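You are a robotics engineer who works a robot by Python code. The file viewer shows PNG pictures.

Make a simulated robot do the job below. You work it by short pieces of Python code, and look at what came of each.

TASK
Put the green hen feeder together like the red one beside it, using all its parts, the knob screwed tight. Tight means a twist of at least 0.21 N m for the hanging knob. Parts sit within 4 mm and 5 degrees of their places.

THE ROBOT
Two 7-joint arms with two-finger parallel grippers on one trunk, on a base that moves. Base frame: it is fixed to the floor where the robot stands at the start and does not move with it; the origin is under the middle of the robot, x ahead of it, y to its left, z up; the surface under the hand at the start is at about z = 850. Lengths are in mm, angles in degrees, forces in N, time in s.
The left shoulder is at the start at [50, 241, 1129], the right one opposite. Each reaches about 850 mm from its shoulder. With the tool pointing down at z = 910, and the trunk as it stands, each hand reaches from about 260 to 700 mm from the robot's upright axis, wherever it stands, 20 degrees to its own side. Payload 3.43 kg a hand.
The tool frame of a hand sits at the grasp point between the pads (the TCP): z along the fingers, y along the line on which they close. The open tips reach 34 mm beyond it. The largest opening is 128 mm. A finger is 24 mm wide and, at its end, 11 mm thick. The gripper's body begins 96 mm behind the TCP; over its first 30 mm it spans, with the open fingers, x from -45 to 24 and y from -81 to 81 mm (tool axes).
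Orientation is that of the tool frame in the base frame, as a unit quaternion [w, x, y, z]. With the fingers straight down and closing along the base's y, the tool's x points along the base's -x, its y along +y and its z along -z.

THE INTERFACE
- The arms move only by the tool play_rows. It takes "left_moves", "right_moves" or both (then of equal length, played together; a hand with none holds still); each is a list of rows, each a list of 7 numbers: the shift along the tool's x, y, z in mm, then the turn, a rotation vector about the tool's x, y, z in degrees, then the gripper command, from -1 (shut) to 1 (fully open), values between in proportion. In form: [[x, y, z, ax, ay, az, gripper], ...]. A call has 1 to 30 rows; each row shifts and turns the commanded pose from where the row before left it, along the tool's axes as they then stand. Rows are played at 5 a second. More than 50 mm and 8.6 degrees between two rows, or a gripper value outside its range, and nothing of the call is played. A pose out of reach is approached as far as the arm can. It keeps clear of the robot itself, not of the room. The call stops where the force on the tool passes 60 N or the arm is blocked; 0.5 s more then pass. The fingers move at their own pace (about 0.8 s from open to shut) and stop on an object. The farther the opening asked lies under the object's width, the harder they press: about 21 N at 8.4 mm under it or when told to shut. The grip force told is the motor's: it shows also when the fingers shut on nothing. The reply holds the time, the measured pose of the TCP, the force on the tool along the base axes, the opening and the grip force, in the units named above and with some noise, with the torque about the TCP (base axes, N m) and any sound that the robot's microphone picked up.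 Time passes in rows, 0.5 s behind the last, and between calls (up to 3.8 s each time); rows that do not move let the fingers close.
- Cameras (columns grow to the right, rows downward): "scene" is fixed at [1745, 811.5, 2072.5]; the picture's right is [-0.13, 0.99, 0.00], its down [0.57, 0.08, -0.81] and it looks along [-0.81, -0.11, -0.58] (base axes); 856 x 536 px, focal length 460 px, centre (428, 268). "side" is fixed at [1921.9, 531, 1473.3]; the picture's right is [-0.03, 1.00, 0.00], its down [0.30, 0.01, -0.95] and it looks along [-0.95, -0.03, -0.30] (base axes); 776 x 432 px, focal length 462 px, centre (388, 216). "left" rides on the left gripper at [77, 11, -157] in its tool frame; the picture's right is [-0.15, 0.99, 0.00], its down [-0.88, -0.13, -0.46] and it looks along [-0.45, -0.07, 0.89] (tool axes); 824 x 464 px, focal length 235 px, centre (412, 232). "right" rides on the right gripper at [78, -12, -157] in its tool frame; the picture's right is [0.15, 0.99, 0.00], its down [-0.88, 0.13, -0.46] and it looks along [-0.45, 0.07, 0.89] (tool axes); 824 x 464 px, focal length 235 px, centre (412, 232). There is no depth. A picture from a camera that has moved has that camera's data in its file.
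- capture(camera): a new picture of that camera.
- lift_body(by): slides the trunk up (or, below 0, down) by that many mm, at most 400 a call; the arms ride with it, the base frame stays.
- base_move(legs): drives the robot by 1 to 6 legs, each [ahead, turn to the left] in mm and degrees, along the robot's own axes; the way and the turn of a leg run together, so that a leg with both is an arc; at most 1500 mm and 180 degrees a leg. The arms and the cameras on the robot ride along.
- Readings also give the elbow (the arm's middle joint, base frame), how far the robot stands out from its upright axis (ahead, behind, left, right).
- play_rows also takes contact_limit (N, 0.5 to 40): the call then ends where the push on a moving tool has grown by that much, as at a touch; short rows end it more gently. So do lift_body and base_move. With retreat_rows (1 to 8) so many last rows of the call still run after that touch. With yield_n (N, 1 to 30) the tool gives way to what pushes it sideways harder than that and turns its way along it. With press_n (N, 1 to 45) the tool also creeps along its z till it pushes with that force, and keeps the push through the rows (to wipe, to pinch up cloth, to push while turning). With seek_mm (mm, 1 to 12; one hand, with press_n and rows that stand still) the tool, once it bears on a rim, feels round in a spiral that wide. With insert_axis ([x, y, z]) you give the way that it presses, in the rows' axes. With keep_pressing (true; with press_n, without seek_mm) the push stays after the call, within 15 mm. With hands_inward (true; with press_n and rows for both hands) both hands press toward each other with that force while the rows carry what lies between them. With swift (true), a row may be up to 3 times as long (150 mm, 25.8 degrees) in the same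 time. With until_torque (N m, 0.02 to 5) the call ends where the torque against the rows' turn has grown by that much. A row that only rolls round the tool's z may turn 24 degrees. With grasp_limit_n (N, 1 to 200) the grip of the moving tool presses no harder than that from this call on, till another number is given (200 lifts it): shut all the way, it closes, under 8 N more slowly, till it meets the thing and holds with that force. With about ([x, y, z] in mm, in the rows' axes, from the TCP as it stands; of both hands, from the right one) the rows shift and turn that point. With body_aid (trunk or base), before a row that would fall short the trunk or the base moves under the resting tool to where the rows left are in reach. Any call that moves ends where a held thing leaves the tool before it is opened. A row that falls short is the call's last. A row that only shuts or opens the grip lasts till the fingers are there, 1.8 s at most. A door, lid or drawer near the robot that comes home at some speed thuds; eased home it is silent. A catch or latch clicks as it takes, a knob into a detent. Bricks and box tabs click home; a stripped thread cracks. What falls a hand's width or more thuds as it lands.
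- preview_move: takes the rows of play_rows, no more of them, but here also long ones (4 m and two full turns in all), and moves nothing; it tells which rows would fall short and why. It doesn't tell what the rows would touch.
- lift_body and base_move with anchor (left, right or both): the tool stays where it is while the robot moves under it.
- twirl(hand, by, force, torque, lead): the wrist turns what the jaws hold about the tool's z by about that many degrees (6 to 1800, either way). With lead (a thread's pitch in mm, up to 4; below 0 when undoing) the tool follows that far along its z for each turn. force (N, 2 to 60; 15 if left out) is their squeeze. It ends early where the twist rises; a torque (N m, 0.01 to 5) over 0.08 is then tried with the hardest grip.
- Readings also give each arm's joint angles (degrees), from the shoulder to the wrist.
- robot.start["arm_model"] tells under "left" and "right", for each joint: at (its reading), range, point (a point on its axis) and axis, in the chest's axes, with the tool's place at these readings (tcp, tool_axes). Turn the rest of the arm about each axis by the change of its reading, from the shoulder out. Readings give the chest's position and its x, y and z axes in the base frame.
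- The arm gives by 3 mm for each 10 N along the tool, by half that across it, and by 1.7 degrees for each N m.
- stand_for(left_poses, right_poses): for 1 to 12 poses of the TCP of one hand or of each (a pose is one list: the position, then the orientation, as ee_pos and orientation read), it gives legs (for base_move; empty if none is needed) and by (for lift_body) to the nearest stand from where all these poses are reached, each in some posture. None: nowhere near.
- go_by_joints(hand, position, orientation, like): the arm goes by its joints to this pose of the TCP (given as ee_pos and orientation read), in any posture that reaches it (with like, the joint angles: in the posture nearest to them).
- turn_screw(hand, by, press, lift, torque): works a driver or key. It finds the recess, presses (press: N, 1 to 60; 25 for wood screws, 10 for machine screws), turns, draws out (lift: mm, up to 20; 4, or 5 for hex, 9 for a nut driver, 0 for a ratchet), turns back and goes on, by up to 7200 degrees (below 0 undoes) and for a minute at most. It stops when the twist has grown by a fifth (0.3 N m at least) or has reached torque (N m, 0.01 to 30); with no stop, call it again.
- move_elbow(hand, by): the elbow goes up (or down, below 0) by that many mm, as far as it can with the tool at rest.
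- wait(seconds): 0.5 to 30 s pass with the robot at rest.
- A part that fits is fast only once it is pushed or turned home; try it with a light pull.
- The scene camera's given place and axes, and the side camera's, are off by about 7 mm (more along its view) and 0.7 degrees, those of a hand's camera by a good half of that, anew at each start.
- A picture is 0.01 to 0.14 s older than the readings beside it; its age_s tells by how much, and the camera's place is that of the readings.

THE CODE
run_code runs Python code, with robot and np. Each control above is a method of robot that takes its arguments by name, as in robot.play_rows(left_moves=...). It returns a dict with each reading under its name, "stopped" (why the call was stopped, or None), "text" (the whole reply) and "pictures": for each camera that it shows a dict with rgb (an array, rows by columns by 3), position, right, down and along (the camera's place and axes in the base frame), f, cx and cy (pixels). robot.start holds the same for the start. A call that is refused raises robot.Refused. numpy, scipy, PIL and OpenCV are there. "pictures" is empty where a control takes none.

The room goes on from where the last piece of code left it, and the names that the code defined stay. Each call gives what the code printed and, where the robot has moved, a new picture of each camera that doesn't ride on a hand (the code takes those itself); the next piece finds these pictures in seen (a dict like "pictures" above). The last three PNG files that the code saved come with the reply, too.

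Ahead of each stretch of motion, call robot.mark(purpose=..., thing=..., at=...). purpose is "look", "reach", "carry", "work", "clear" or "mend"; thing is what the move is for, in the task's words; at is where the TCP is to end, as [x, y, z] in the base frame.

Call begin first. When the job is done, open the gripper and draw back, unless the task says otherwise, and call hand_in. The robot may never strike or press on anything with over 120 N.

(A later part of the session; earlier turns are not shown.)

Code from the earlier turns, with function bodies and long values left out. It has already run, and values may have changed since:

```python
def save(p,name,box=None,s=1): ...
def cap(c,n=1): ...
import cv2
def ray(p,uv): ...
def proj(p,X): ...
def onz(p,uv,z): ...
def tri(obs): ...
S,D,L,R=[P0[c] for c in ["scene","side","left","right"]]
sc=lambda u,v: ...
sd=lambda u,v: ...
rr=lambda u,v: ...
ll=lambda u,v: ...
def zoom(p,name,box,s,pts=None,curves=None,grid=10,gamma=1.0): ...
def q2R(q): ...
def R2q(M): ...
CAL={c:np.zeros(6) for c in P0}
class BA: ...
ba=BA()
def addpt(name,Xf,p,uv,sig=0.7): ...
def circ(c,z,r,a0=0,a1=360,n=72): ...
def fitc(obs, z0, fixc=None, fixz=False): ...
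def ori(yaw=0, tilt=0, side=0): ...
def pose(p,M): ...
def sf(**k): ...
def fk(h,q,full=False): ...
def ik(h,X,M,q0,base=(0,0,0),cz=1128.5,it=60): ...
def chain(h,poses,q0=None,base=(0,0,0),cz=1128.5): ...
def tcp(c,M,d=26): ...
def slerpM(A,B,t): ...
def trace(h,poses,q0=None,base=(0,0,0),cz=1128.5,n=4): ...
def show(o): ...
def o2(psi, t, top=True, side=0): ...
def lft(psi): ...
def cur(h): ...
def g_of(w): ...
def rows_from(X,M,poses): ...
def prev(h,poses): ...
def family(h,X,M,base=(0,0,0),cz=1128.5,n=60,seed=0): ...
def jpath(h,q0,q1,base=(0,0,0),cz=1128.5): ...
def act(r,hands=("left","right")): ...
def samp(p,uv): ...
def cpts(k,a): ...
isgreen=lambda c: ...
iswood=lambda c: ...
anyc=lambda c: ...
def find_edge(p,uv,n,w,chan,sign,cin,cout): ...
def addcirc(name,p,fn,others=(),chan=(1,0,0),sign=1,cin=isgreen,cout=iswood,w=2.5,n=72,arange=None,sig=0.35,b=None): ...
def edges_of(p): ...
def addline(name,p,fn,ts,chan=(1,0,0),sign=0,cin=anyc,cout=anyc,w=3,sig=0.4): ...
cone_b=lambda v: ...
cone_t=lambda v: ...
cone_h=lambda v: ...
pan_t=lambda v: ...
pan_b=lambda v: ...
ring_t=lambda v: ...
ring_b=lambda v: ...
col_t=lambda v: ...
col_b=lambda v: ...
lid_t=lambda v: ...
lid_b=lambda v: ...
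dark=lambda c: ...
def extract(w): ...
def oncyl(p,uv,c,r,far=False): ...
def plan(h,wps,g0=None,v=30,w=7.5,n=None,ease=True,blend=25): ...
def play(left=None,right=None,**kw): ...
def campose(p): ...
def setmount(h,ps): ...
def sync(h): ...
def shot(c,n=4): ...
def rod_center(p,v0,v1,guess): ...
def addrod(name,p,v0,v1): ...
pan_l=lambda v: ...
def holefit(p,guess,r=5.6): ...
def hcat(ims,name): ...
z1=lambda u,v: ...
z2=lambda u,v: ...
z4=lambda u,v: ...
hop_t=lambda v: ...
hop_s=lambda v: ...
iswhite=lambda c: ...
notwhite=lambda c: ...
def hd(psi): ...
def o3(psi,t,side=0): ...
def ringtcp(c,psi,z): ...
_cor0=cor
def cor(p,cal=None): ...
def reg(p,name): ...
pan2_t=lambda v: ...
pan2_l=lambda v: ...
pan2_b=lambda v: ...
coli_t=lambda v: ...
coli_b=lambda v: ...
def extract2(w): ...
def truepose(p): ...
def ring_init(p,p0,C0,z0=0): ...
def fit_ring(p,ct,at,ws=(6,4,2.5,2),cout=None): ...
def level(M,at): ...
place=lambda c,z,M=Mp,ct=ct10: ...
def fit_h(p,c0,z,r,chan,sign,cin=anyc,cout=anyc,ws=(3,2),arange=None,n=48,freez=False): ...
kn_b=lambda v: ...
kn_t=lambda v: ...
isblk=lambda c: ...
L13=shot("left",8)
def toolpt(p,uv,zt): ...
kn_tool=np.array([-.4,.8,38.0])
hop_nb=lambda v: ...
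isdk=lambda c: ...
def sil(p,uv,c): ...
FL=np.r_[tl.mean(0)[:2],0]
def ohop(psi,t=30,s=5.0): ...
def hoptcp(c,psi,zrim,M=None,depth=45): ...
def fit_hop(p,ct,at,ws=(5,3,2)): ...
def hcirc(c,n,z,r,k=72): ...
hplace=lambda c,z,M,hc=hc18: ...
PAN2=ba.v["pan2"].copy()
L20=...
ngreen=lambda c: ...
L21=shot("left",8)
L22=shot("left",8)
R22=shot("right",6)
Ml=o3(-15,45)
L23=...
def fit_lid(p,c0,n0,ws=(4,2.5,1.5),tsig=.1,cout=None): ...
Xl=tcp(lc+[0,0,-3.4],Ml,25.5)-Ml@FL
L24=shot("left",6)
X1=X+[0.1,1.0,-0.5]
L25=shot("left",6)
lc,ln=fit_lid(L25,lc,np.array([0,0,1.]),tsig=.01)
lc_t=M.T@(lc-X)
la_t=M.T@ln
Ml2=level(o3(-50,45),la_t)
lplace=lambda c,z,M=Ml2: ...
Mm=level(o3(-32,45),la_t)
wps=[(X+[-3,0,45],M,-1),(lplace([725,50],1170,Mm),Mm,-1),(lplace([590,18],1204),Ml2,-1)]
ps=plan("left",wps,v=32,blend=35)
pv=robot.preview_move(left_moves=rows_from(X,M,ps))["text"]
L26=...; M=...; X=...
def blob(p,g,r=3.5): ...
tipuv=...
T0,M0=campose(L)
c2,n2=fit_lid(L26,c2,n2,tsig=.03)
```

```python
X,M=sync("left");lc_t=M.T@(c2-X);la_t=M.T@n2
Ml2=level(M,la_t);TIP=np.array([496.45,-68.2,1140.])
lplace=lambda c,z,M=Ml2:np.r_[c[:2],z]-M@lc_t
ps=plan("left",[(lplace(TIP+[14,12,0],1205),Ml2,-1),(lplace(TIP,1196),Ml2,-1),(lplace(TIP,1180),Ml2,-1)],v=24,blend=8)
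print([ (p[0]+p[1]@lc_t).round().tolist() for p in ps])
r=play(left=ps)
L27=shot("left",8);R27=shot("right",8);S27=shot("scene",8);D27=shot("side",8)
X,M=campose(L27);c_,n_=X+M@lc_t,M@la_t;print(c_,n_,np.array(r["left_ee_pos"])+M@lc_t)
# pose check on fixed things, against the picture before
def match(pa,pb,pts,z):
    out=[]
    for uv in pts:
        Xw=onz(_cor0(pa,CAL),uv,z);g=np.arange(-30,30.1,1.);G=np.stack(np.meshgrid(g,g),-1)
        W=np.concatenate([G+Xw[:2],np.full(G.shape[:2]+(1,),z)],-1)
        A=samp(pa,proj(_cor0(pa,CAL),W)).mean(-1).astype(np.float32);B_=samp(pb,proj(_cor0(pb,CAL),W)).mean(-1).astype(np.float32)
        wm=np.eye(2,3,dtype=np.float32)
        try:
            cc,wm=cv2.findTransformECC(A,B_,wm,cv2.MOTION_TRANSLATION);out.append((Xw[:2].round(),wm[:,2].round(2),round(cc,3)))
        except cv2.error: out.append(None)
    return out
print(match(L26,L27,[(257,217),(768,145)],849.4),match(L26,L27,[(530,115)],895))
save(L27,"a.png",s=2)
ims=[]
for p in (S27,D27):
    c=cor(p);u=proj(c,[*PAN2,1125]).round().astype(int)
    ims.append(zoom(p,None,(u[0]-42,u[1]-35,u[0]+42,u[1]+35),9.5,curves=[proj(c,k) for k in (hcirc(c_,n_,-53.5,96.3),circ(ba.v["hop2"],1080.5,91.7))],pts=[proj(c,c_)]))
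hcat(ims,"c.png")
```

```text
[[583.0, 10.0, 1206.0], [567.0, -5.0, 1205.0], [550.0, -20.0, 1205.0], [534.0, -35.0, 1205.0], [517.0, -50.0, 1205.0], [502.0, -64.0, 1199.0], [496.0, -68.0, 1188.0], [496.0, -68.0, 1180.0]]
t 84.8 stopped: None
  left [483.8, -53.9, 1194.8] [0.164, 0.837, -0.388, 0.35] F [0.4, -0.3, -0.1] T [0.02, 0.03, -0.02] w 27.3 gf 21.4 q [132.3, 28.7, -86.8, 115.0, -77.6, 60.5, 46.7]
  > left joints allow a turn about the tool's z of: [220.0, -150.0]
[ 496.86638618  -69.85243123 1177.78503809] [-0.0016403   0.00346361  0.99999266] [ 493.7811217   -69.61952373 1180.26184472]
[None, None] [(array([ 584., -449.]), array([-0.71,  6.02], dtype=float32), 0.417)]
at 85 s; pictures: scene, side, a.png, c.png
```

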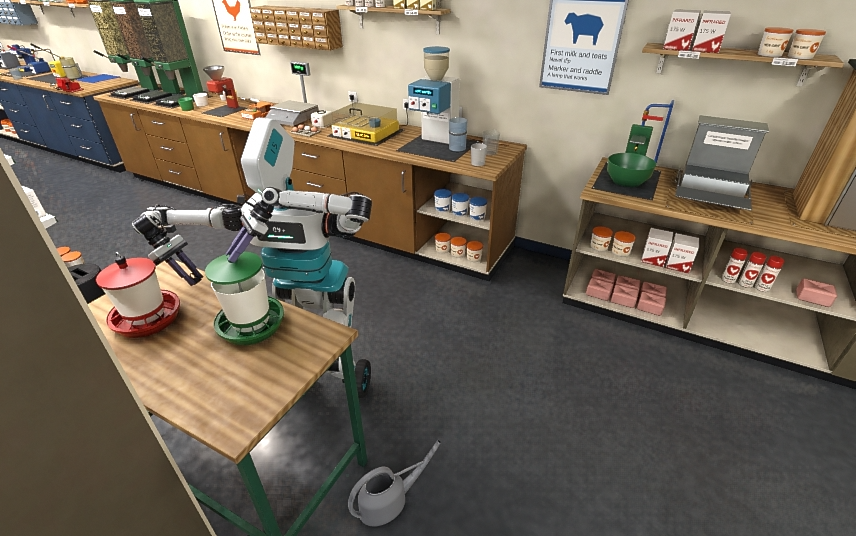

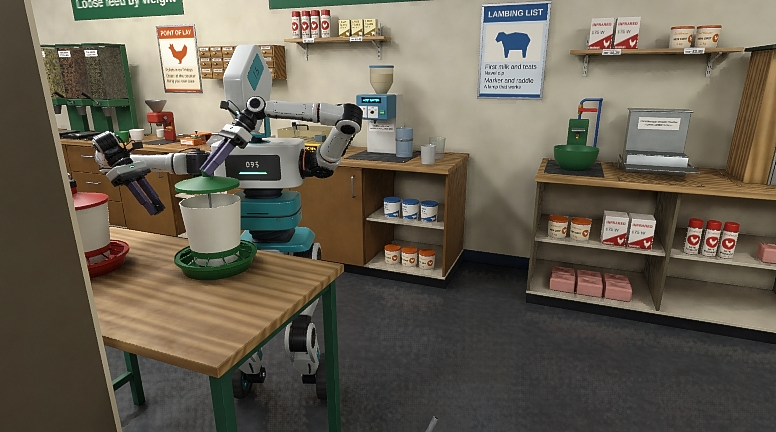

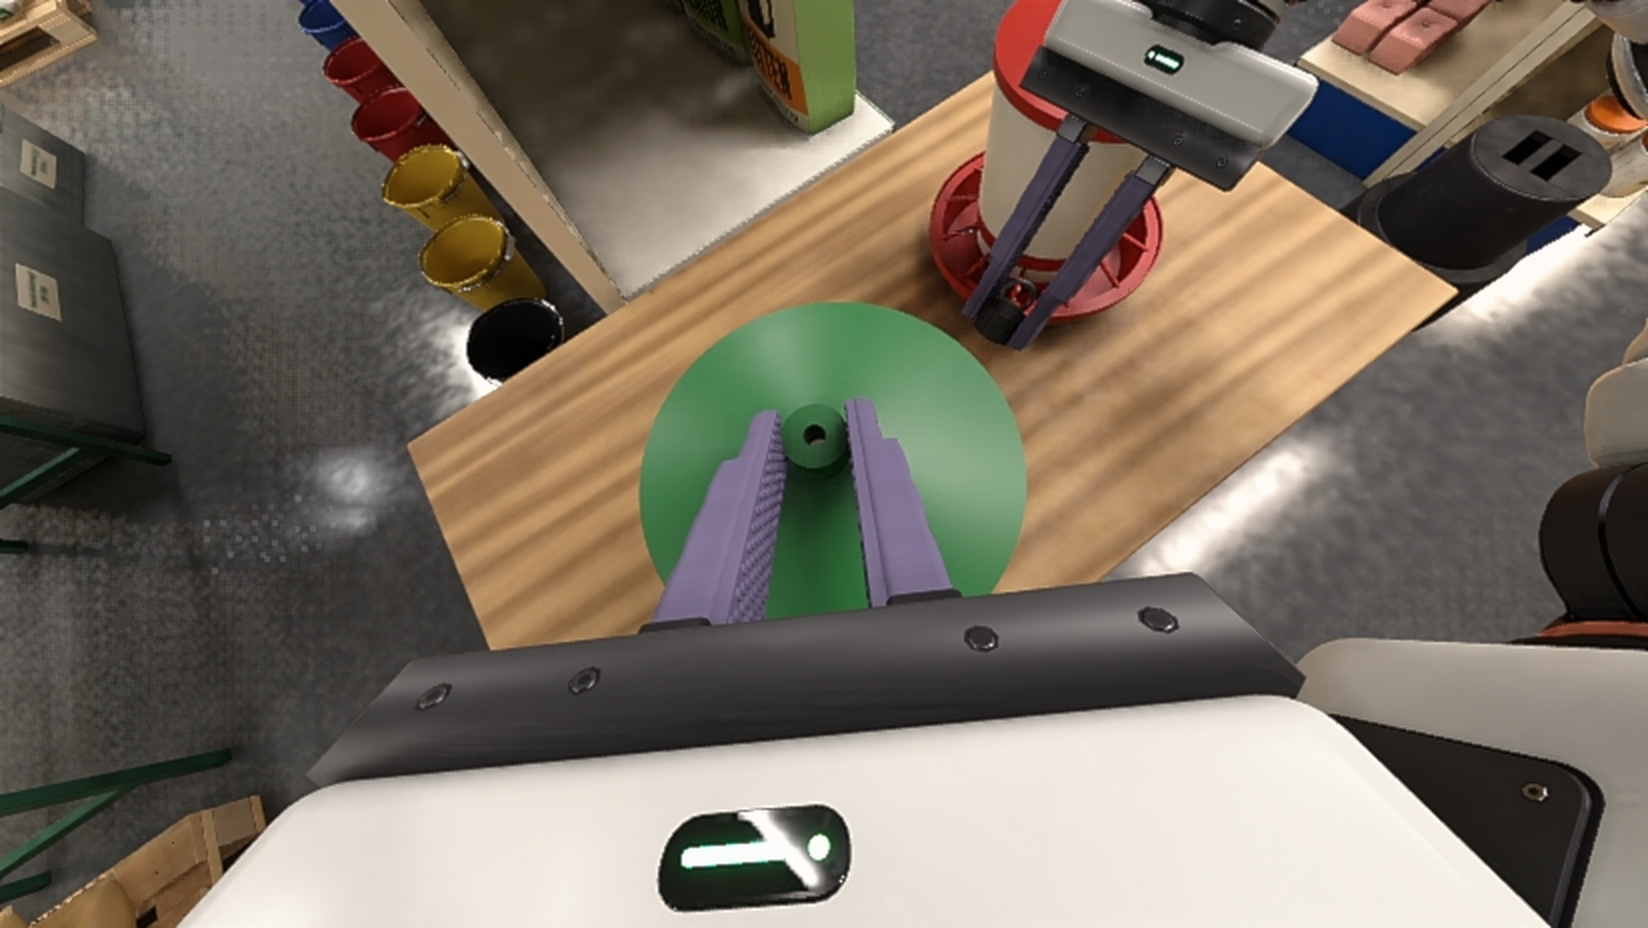

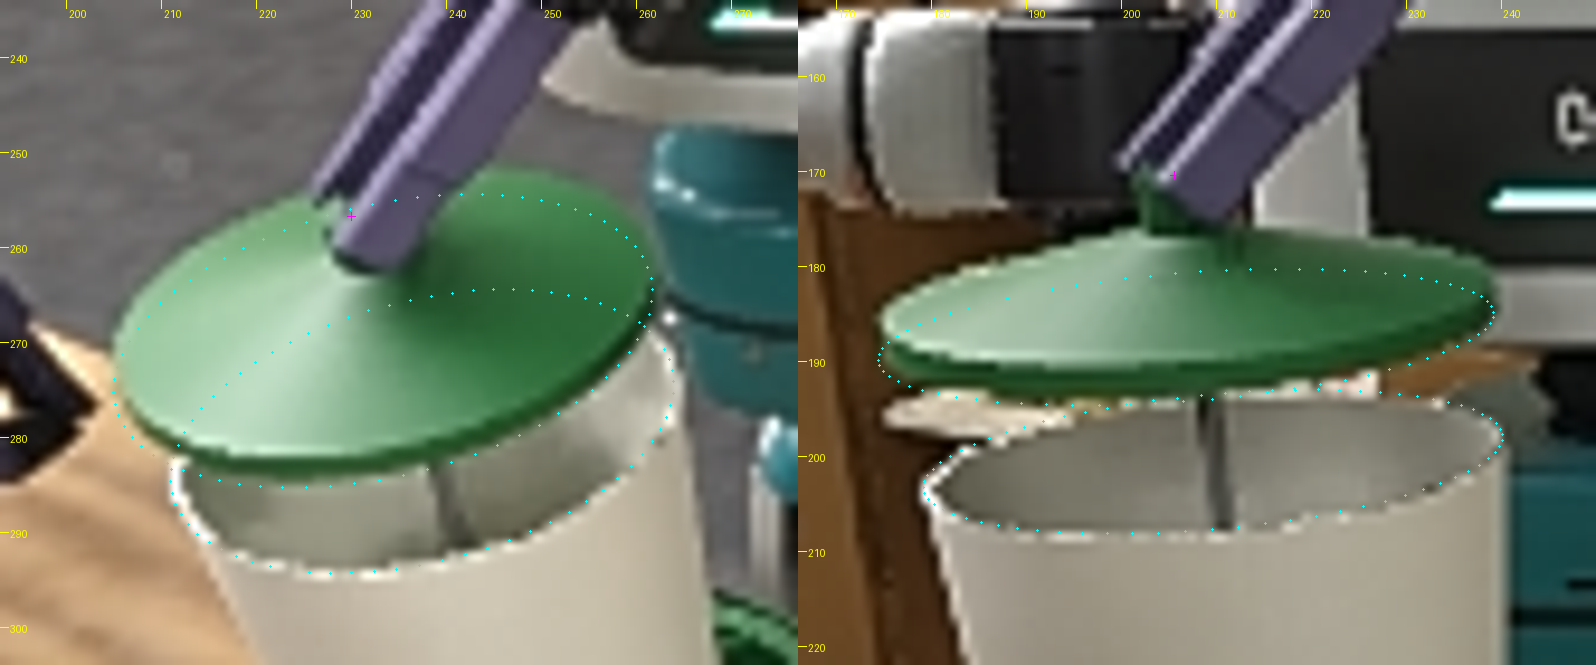

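```python
X,M=sync("left");d=np.array([-0.2,1.3,0])
ps=[(X+d+[0,0,-z],M,-1) for z in (5,10,14,18,22,26,32,38,42,46,50,54,58)]
r=play(left=ps,contact_limit=3)
L28=shot("left",8);R28=shot("right",8);S28=shot("scene",8);D28=shot("side",8)
X,M=campose(L28);c_,n_=X+M@lc_t,M@la_t;print(c_,n_,np.array(r["left_ee_pos"])+M@lc_t)
zoom(L28,"a.png",(310,140,530,310),6,gamma=.8,curves=[proj(cor(L28),hcirc(c_,n_,-43,96.3))])
zoom(R28,"b.png",(260,0,600,200),4.5,gamma=.8)
ims=[]
for p in (S28,D28):
    c=cor(p);u=proj(c,[*PAN2,1105]).round().astype(int)
    ims.append(zoom(p,None,(u[0]-42,u[1]-35,u[0]+42,u[1]+35),9.5))
hcat(ims,"c.png")
```

```text
t 86.8 stopped: stopped in row 7 (left hand): the force on the tool changed by as much as was asked; the commanded pose now lies on the row's line, as far along as the tool got
  left [484.5, -51.5, 1171.5] [0.164, 0.837, -0.388, 0.35] F [-0.2, -1.1, -0.7] T [-0.03, 0.01, 0.01] w 27.3 gf 20.5 q [130.7, 29.5, -88.3, 118.5, -81.1, 58.6, 49.3]
  > left joints allow a turn about the tool's z of: [220.0, -150.0]
  > stopped in row 7 (left hand): the force on the tool changed by as much as was asked; the commanded pose now lies on the row's line, as far along as the tool got
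[ 496.62413087  -66.54592322 1157.04125389] [-9.00015655e-04  3.45257522e-03  9.99993635e-01] [ 494.49866328  -67.20133916 1156.95424952]
at 87 s; pictures: scene, side, a.png, b.png, c.png
```

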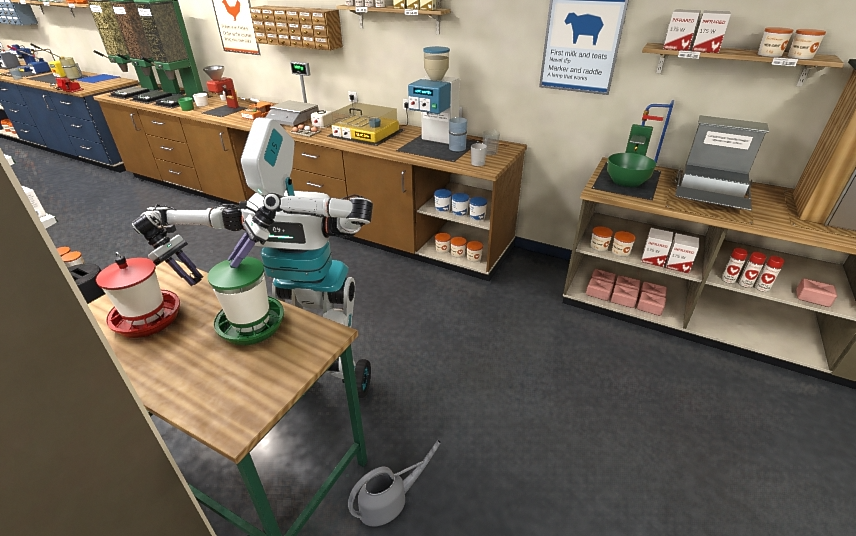

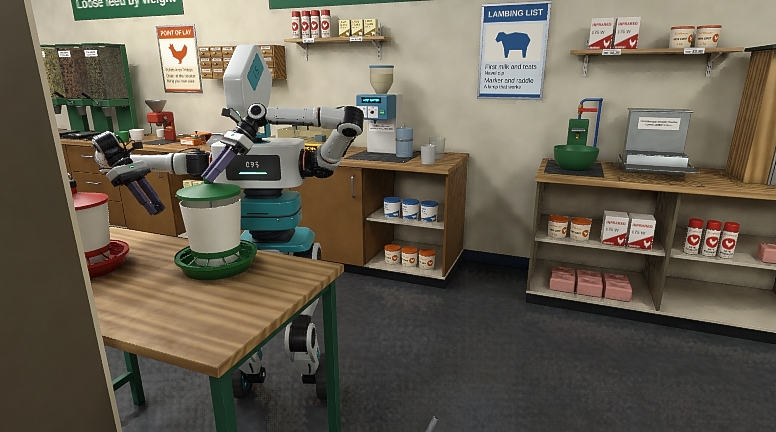

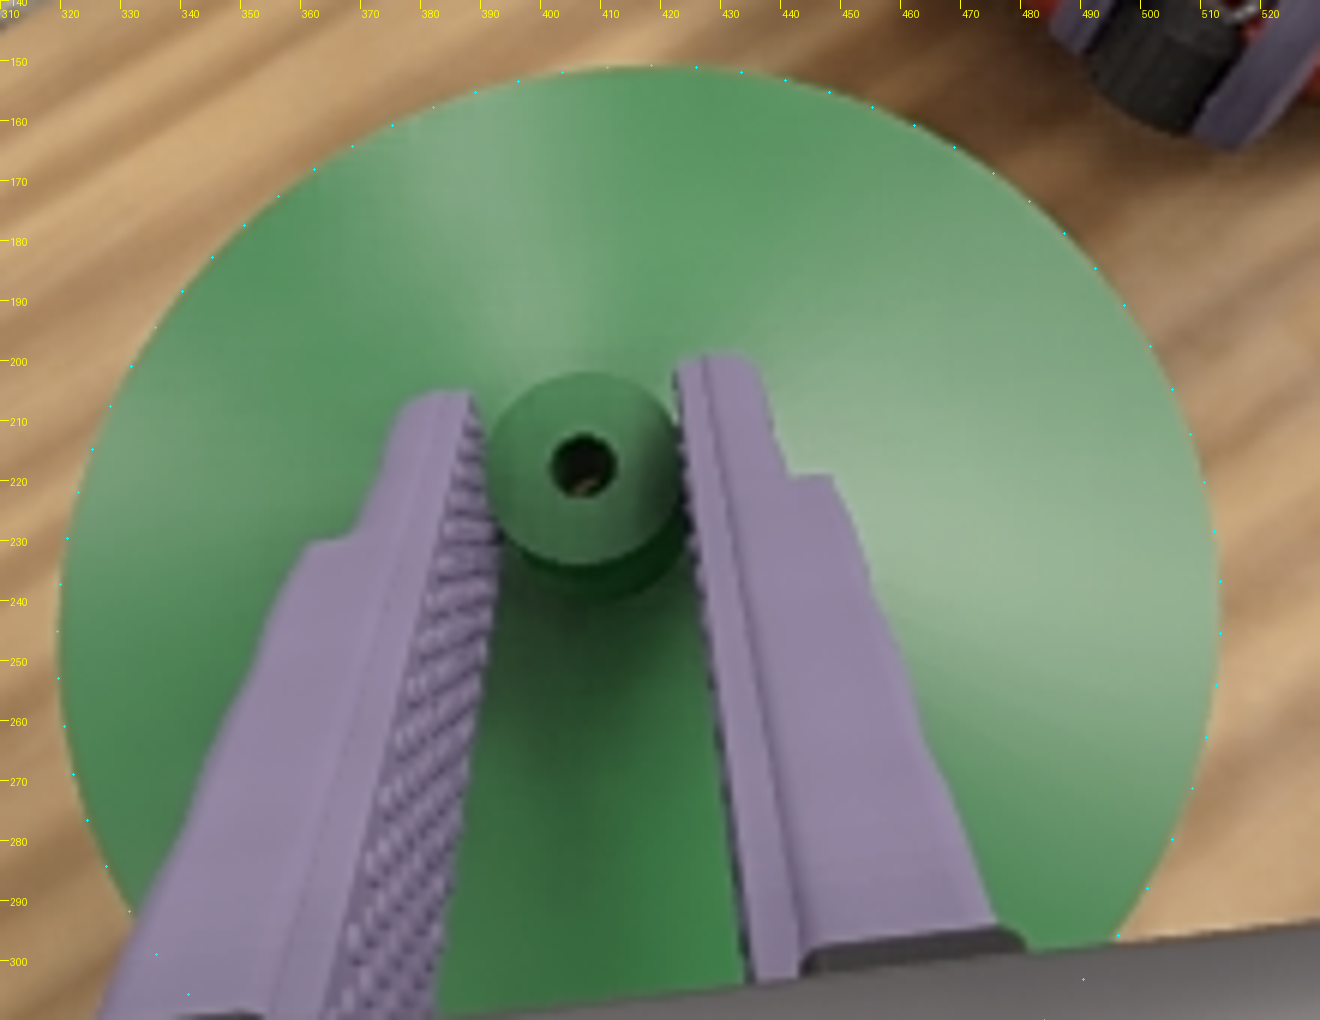

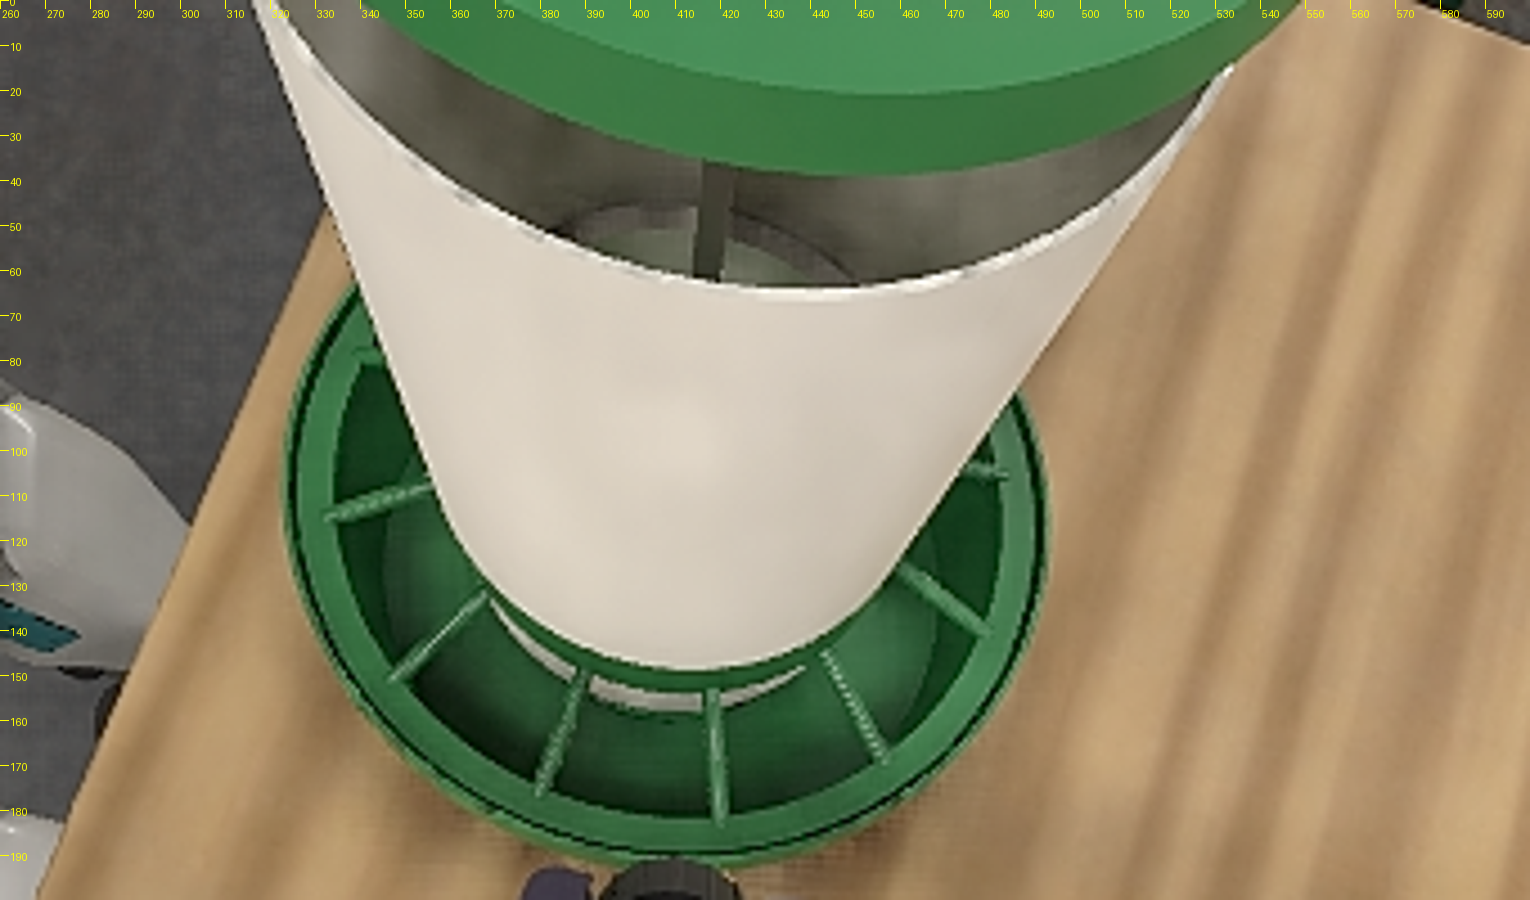

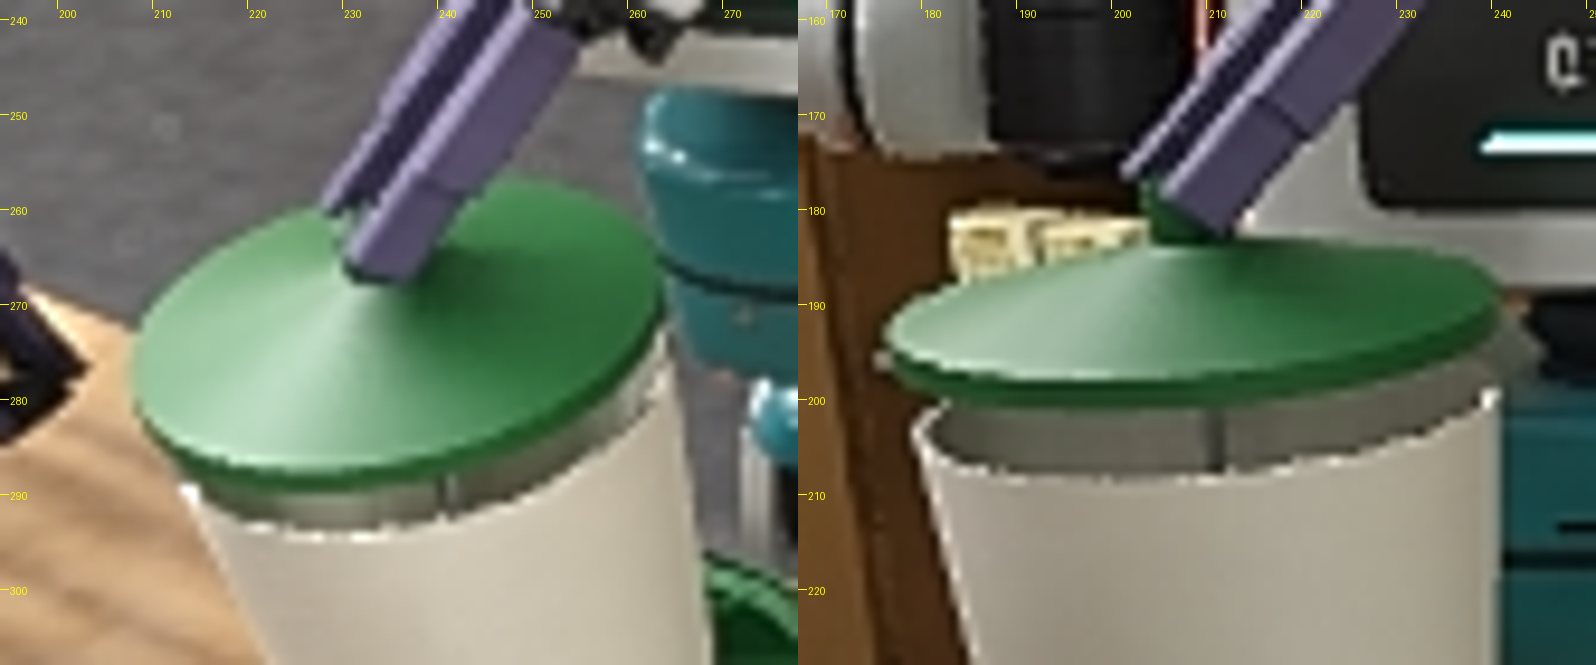

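```python
zl=c_[2]
for z in (zl-1,zl,zl+1):
    print(round(z,1),"R lid low edge",fit_h(R28,c_,z-53.5,96.3,(-1,1,0),-1,cin=isgreen,cout=lambda c:c[...,1]<1.15*c[...,0],n=180)[0],"upper",fit_h(R28,c_,z-43,96.3,(1,1,1),-1,cin=isgreen,cout=isgreen,n=180,ws=(4,2))[0])
print("R rim",fit_h(R28,c_,1080.5,91.7,(1,1,1),-1,cin=iswhite,cout=anyc,n=120,ws=(3,1.5))[0],fit_h(R28,c_,1080.5,89.4,(1,1,1),1,cout=iswhite,cin=anyc,n=120,ws=(3,1.5))[0])
def rod_x(p,v0,v1,y=-68.):
    c=cor(p);A=proj(c,[496,y,900.]);B_=proj(c,[496,y,1100.])
    o=rod_center(p,v0,v1,lambda v:A[0]+(B_[0]-A[0])*(v-A[1])/(B_[1]-A[1]));out=[]
    for u,v,w in o[[0,len(o)//2,-1]]:
        k=np.polyfit(o[:,1],o[:,0],1);oo,d=ray(c,(np.polyval(k,v),v));out.append((oo+d*(y-oo[1])/d[1]).round(1))
    return out
print("R rod",rod_x(R28,39,60),rod_x(R22,2,60))
grn=lambda c:(c[...,1]>1.08*c[...,0])&(c[...,1]>1.05*c[...,2])
for nm,p in (("side",D28),("scene",S28)):
    b=BA();b.v.update({k:v for k,v in ba.v.items() if k in CAL});b.var("c",c_,[.7,8,8])
    t_=lambda v:(v["c"][0],v["c"][1],v["c"][2]-43,96.3);l_=lambda v:(v["c"][0],v["c"][1],v["c"][2]-53.5,96.3)
    for w in (2,1.5):
        addcirc("a",p,t_,[l_,lambda v:(*v["c"],14.)],chan=(-1,1,0),sign=-1,cin=grn,cout=lambda c:~grn(c),w=w,b=b,n=120);addcirc("b",p,l_,[t_],chan=(-1,1,0),sign=-1,cin=grn,cout=lambda c:~grn(c),w=w,b=b,n=120);b.solve(False,free=["c"])
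    print(nm,"lid",b.v["c"].round(1))
def rod_y(p,v0,v1):
    c=cor(p);A=proj(c,[496,-68,1000.]);B_=proj(c,[496,-68,1139.]);out=[]
    for v in range(v0,v1):
        u=A[0]+(B_[0]-A[0])*(v+.5-A[1])/(B_[1]-A[1]);us=np.arange(-3,3.01,.25)+u
        g=samp(p,np.stack([us,np.full(len(us),v+.5)],1)).mean(1);w=np.clip(np.linspace(g[0],g[-1],len(g))-g-5,0,None)
        oo,d=ray(c,((w*us).sum()/w.sum(),v+.5));out.append(oo+d*(496.3-oo[0])/d[0])
    return np.mean(out,0).round(1),np.std(out,0)[1].round(1)
print("side rod",rod_y(D27,196,206),"scene rod",rod_y(S27,285,290))
zoom(L28,"a.png",(395,205,420,230),40,gamma=.5,grid=5)
```

```text
1156.0 R lid low edge [ 495.42  -66.17 1102.54   96.46] upper [ 495.67  -65.56 1113.04   96.35]
1157.0 R lid low edge [ 495.07  -67.37 1103.54   96.28] upper [ 495.16  -66.76 1114.04   96.32]
1158.0 R lid low edge [ 494.72  -68.54 1104.54   96.13] upper [ 494.77  -67.96 1115.04   96.27]
R rim [ 493.54  -69.97 1080.5    91.22] [ 493.49  -70.13 1080.5    89.13]
R rod [array([ 495.4,  -68. , 1013.2]), array([ 495.5,  -68. , 1001.6]), array([495.5, -68. , 988.9])] [array([ 495.4,  -68. , 1048.4]), array([ 495.4,  -68. , 1021.8]), array([495.3, -68. , 988.8])]
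side lid [ 496.5  -67.3 1156.9]
scene lid [ 496.4  -65.5 1157.4]
side rod (array([ 496.3,  -67.6, 1078.1]), np.float64(0.3)) scene rod (array([ 496.3,  -67.2, 1041.1]), np.float64(0.3))
at 87 s; pictures: a.png
```

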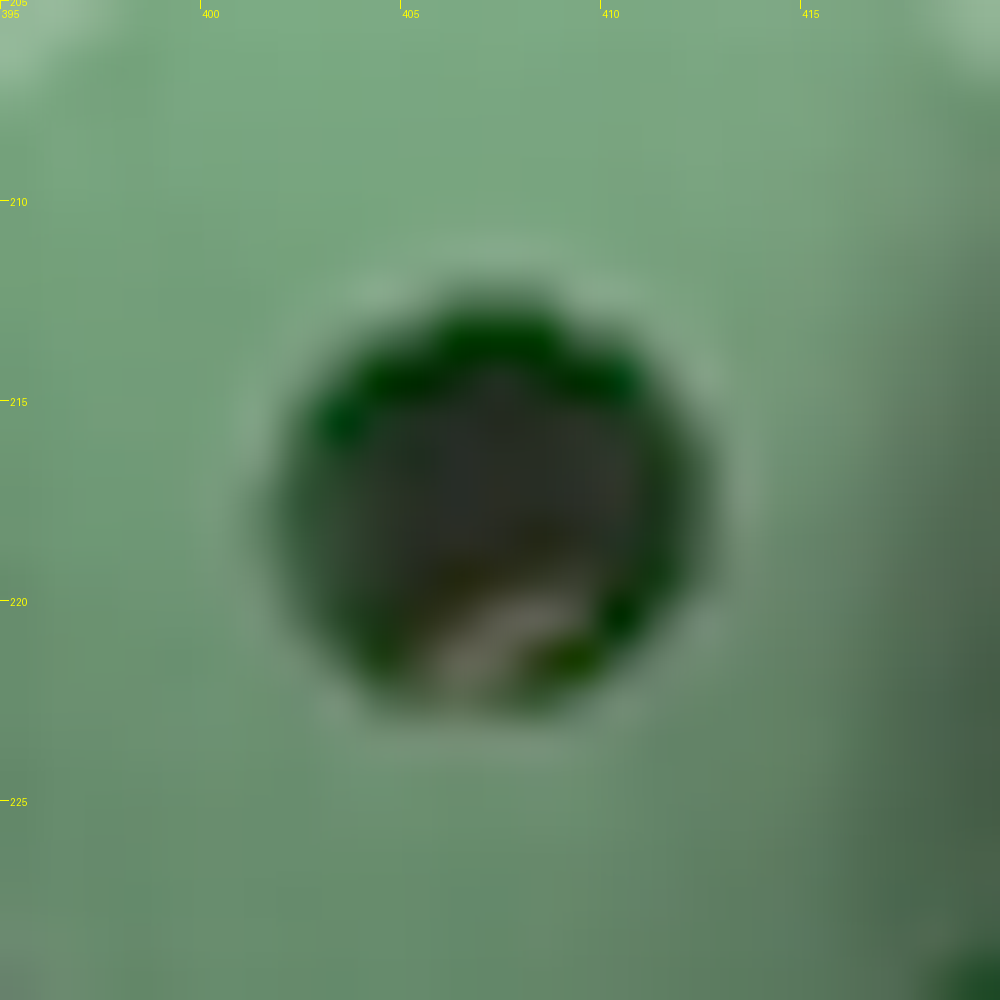

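```python
X,M=sync("left");d=np.array([-0.3,-1.2,0])
ps=[(X+d,M,-1)]+[(X+d+[0,0,-z],M,-1) for z in (2,5,9,14,18,22,25,28,31,34,37)]
r=play(left=ps,contact_limit=3.5)
L29=shot("left",8);R29=shot("right",8);S29=shot("scene",8);D29=shot("side",8)
X,M=campose(L29);c_,n_=X+M@lc_t,M@la_t;print(c_,n_,np.array(r["left_ee_pos"])+M@lc_t)
zoom(L29,"a.png",(310,140,530,310),6,gamma=.8,curves=[proj(cor(L29),hcirc(c_,n_,-43,96.3))])
zoom(R29,"b.png",(260,0,600,200),4.5,gamma=.8)
ims=[]
for p in (S29,D29):
    c=cor(p);u=proj(c,[*PAN2,1105]).round().astype(int)
    ims.append(zoom(p,None,(u[0]-42,u[1]-35,u[0]+42,u[1]+35),9.5))
hcat(ims,"c.png")
```

```text
t 89.8 stopped: stopped in row 12 (left hand): the force on the tool changed by as much as was asked; the commanded pose now lies on the row's line, as far along as the tool got
  left [484.4, -52.8, 1139.2] [0.16, 0.838, -0.389, 0.348] F [0.5, -1.2, -0.5] T [-0.13, 0.04, -0.01] w 27.3 gf 21.5 q [128.4, 29.4, -90.8, 122.1, -86.7, 56.4, 53.3]
  > left joints allow a turn about the tool's z of: [220.0, -120.0]
  > stopped in row 12 (left hand): the force on the tool changed by as much as was asked; the commanded pose now lies on the row's line, as far along as the tool got
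[ 495.50815111  -68.30714113 1124.05327076] [1.57910357e-03 6.28561778e-04 9.99998556e-01] [ 494.34238579  -68.47298994 1124.58526337]
at 90 s; pictures: scene, side, a.png, b.png, c.png
```

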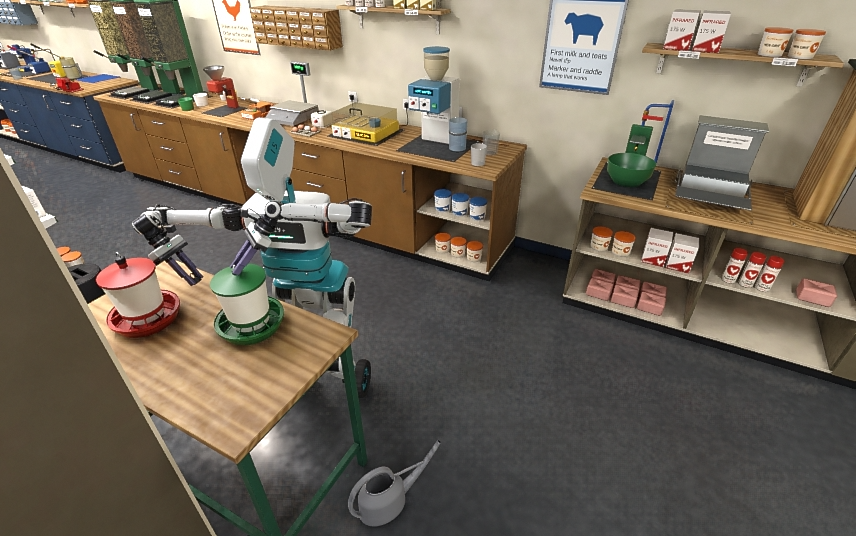

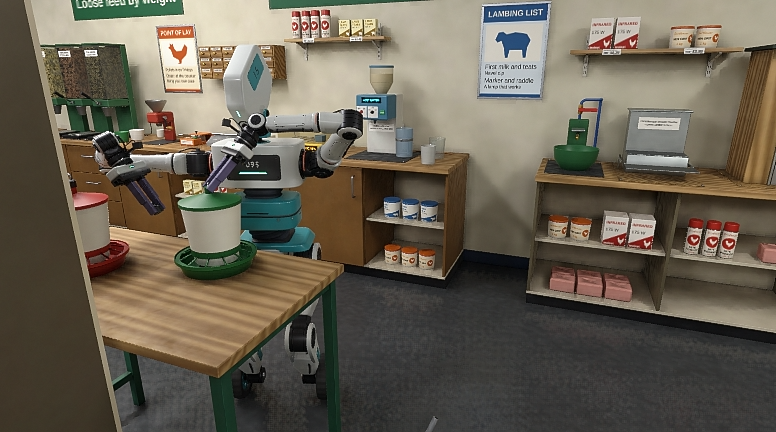

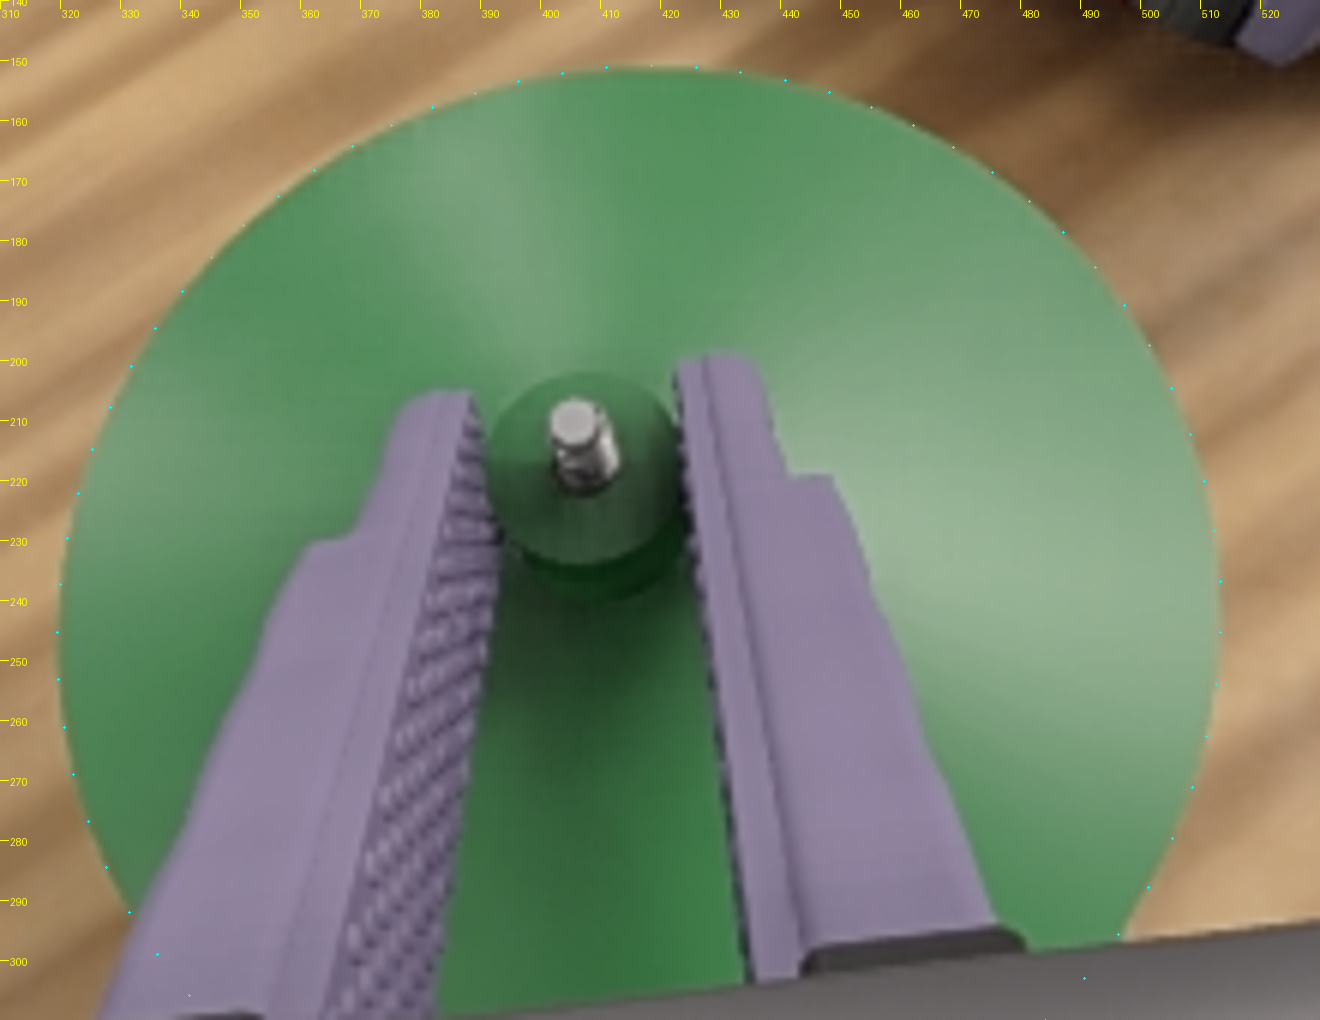

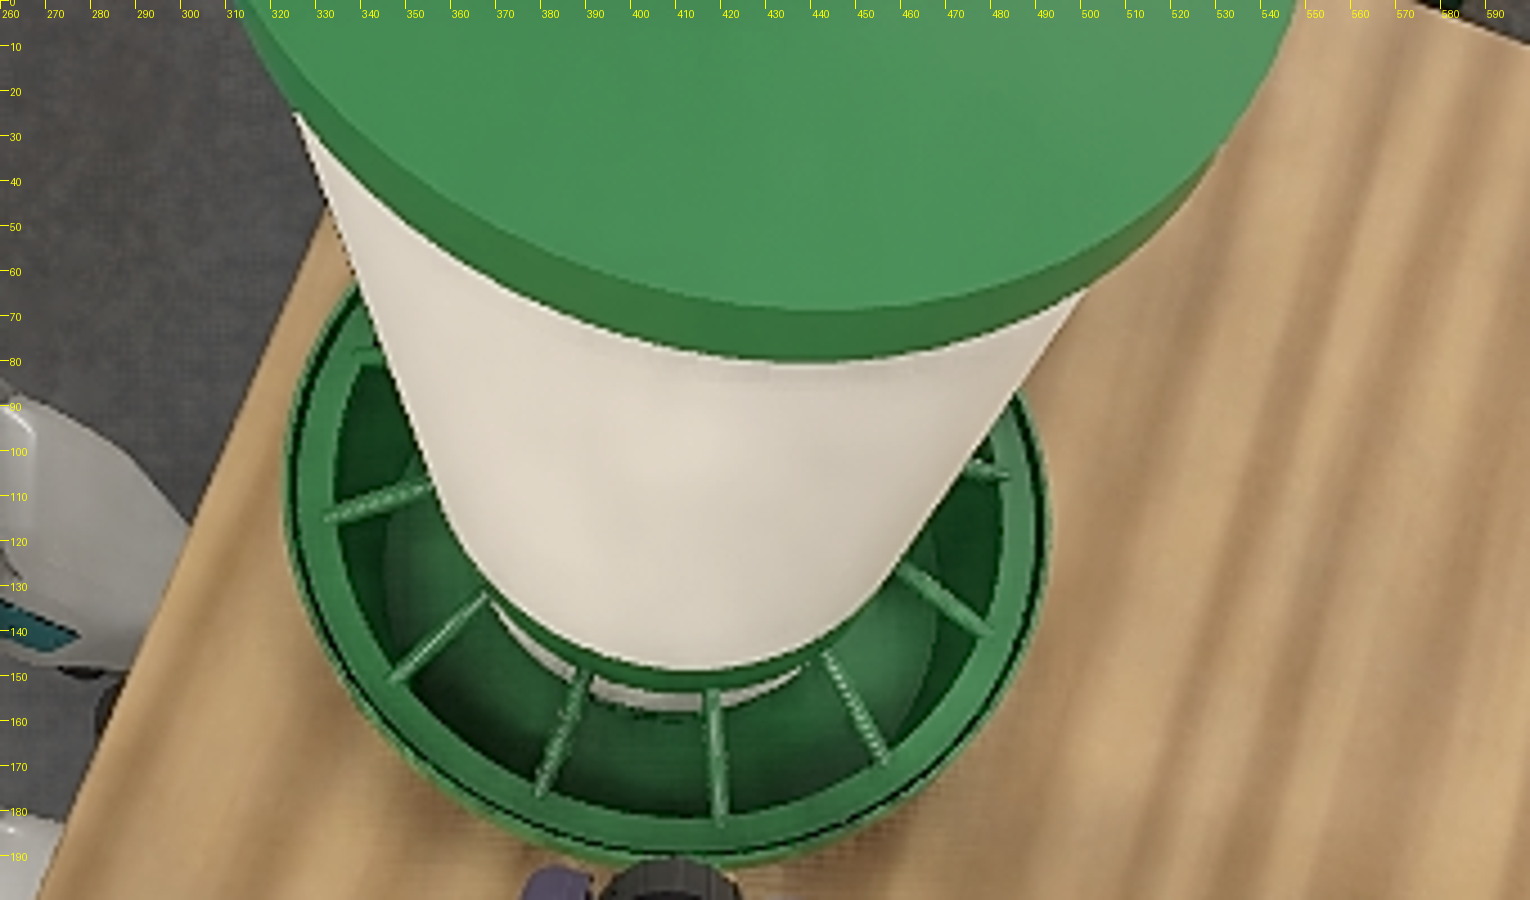

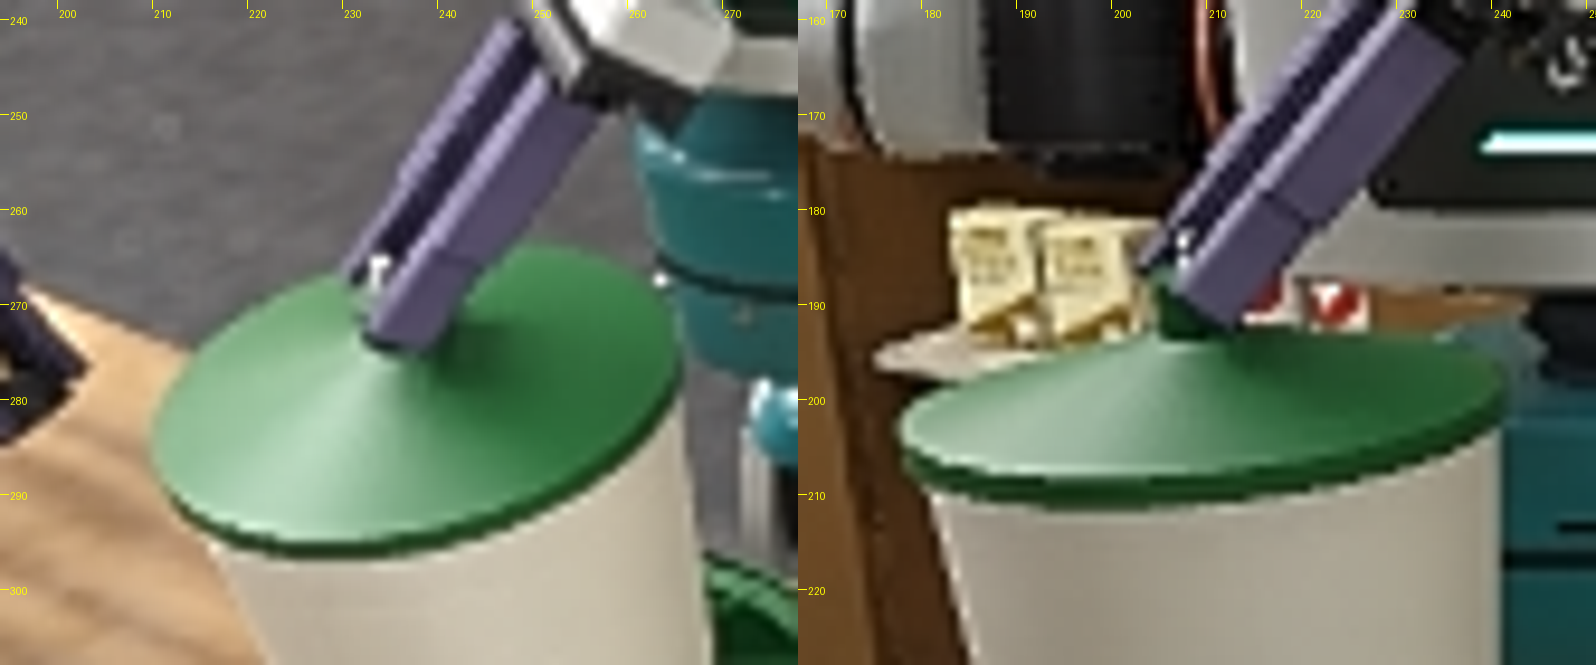

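```python
X,M=sync("left");sync("right")
Xlw=np.array([432,68,1172.]);Mlw=o3(-65,45)
robot.mark(purpose="clear",thing="green lid",at=[float(a) for a in Xlw])
ps=[(X,M,g_of(40)),(X-M[:,2]*4,M,g_of(46)),(X-M[:,2]*20,M,g_of(46)),(X-M[:,2]*42+hd(130)*5,M,g_of(46))]
r=play(left=ps);sync("left")
Mk=ori(-95,0);TIP=np.array([495.7,-68.0,1139.3])
Xk2=np.r_[TIP[:2],TIP[2]+13]-Mk@kn_tool
robot.mark(purpose="carry",thing="hanging knob",at=[float(a) for a in Xk2-[0,0,15]])
pr=plan("right",[(np.array([476,-245,1160.]),o3(82,22),-1),(np.array([492,-130,1205.]),ori(-96,-4),-1),(Xk2,Mk,-1)],n=13,blend=30)
pl=plan("left",[(Xlw,Mlw,g_of(46))],n=6);pl+=[pl[-1]]*7
print([(p[0]+p[1]@kn_tool).round().tolist() for p in pr])
ok=True
for ps,h in((pr,"right"),(pl,"left")):
    rw=np.array(rows_from(*cur(h),ps));print(np.linalg.norm(rw[:,:3],axis=1).max(),np.linalg.norm(rw[:,3:6],axis=1).max())
pv=robot.preview_move(left_moves=rows_from(*cur("left"),pl),right_moves=rows_from(*cur("right"),pr))["text"];print(pv)
if "every row" in pv:
    r=play(left=pl,right=pr)
    L30=shot("left",10);R30=shot("right",10);S30=shot("scene",8);D30=shot("side",8)
    X,M=campose(R30);kb=X+M@kn_tool;print("knob bottom",kb,M[:,2],np.array(r["right_ee_pos"])+M@kn_tool)
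    zoom(R30,"a.png",(310,110,510,300),6,gamma=.7,curves=[proj(cor(R30),circ(TIP,1081,96.3)),proj(cor(R30),circ(TIP,1124,14,n=24)),proj(cor(R30),X+(M@circ([-.3,.8],19.5,16,n=24).T).T)])
    u=proj(cor(L30),TIP).round().astype(int)
    zoom(L30,"b.png",(u[0]-60,max(0,u[1]-60),u[0]+60,u[1]+50),10,gamma=.7,curves=[proj(cor(L30),circ(kb,kb[2],16,n=24)),proj(cor(L30),circ(TIP,1124,14,n=24))],pts=[proj(cor(L30),TIP)])
    ims=[]
    for p in (S30,D30):
        c=cor(p);u=proj(c,[*PAN2,1125]).round().astype(int)
        ims.append(zoom(p,None,(u[0]-42,u[1]-35,u[0]+42,u[1]+35),9.5))
    hcat(ims,"c.png")
```

```text
t 91.3 stopped: None
  left [461.7, -26.5, 1169.8] [0.158, 0.837, -0.389, 0.351] F [-0.4, 0.8, -0.3] T [0.0, 0.02, 0.0] w 46.3 gf 0.1 q [131.5, 34.8, -86.4, 124.6, -80.1, 60.3, 50.5]
  > left joints allow a turn about the tool's z of: [220.0, -140.0]
[[476.0, -248.0, 1041.0], [477.0, -243.0, 1064.0], [477.0, -239.0, 1088.0], [478.0, -232.0, 1109.0], [480.0, -220.0, 1126.0], [483.0, -201.0, 1137.0], [486.0, -180.0, 1145.0], [489.0, -159.0, 1154.0], [491.0, -138.0, 1160.0], [493.0, -116.0, 1162.0], [495.0, -93.0, 1158.0], [495.0, -76.0, 1154.0], [496.0, -68.0, 1152.0]]
25.228773426074522 3.6691152287847046
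21.588449327467732 3.358237667724105
every row is in reach
t 94.3 stopped: None
  left [429.1, 67.5, 1174.2] [0.208, 0.78, -0.496, 0.321] F [0.4, 0.0, 0.2] T [0.01, -0.02, -0.02] w 46.3 gf 0.1 q [124.1, 58.2, -78.2, 129.7, -59.9, 63.9, 16.2]
  right [494.7, -66.0, 1191.4] [0.003, 0.738, 0.675, 0.0] F [0.0, 0.0, 0.4] T [-0.02, 0.02, 0.01] w 30.7 gf 21.3 q [131.6, 19.2, -91.4, 82.3, -51.9, 106.6, -16.6]
  > left joints allow a turn about the tool's z of: [200.0, -180.0]
  > right joints allow a turn about the tool's z of: [220.0, -160.0]
knob bottom [ 493.16591879  -67.50782106 1154.08892663] [ 0.00136187 -0.00352081 -0.99999287] [ 495.51371273  -66.60220024 1153.40295766]
at 94 s; pictures: scene, side, a.png, b.png, c.png
```

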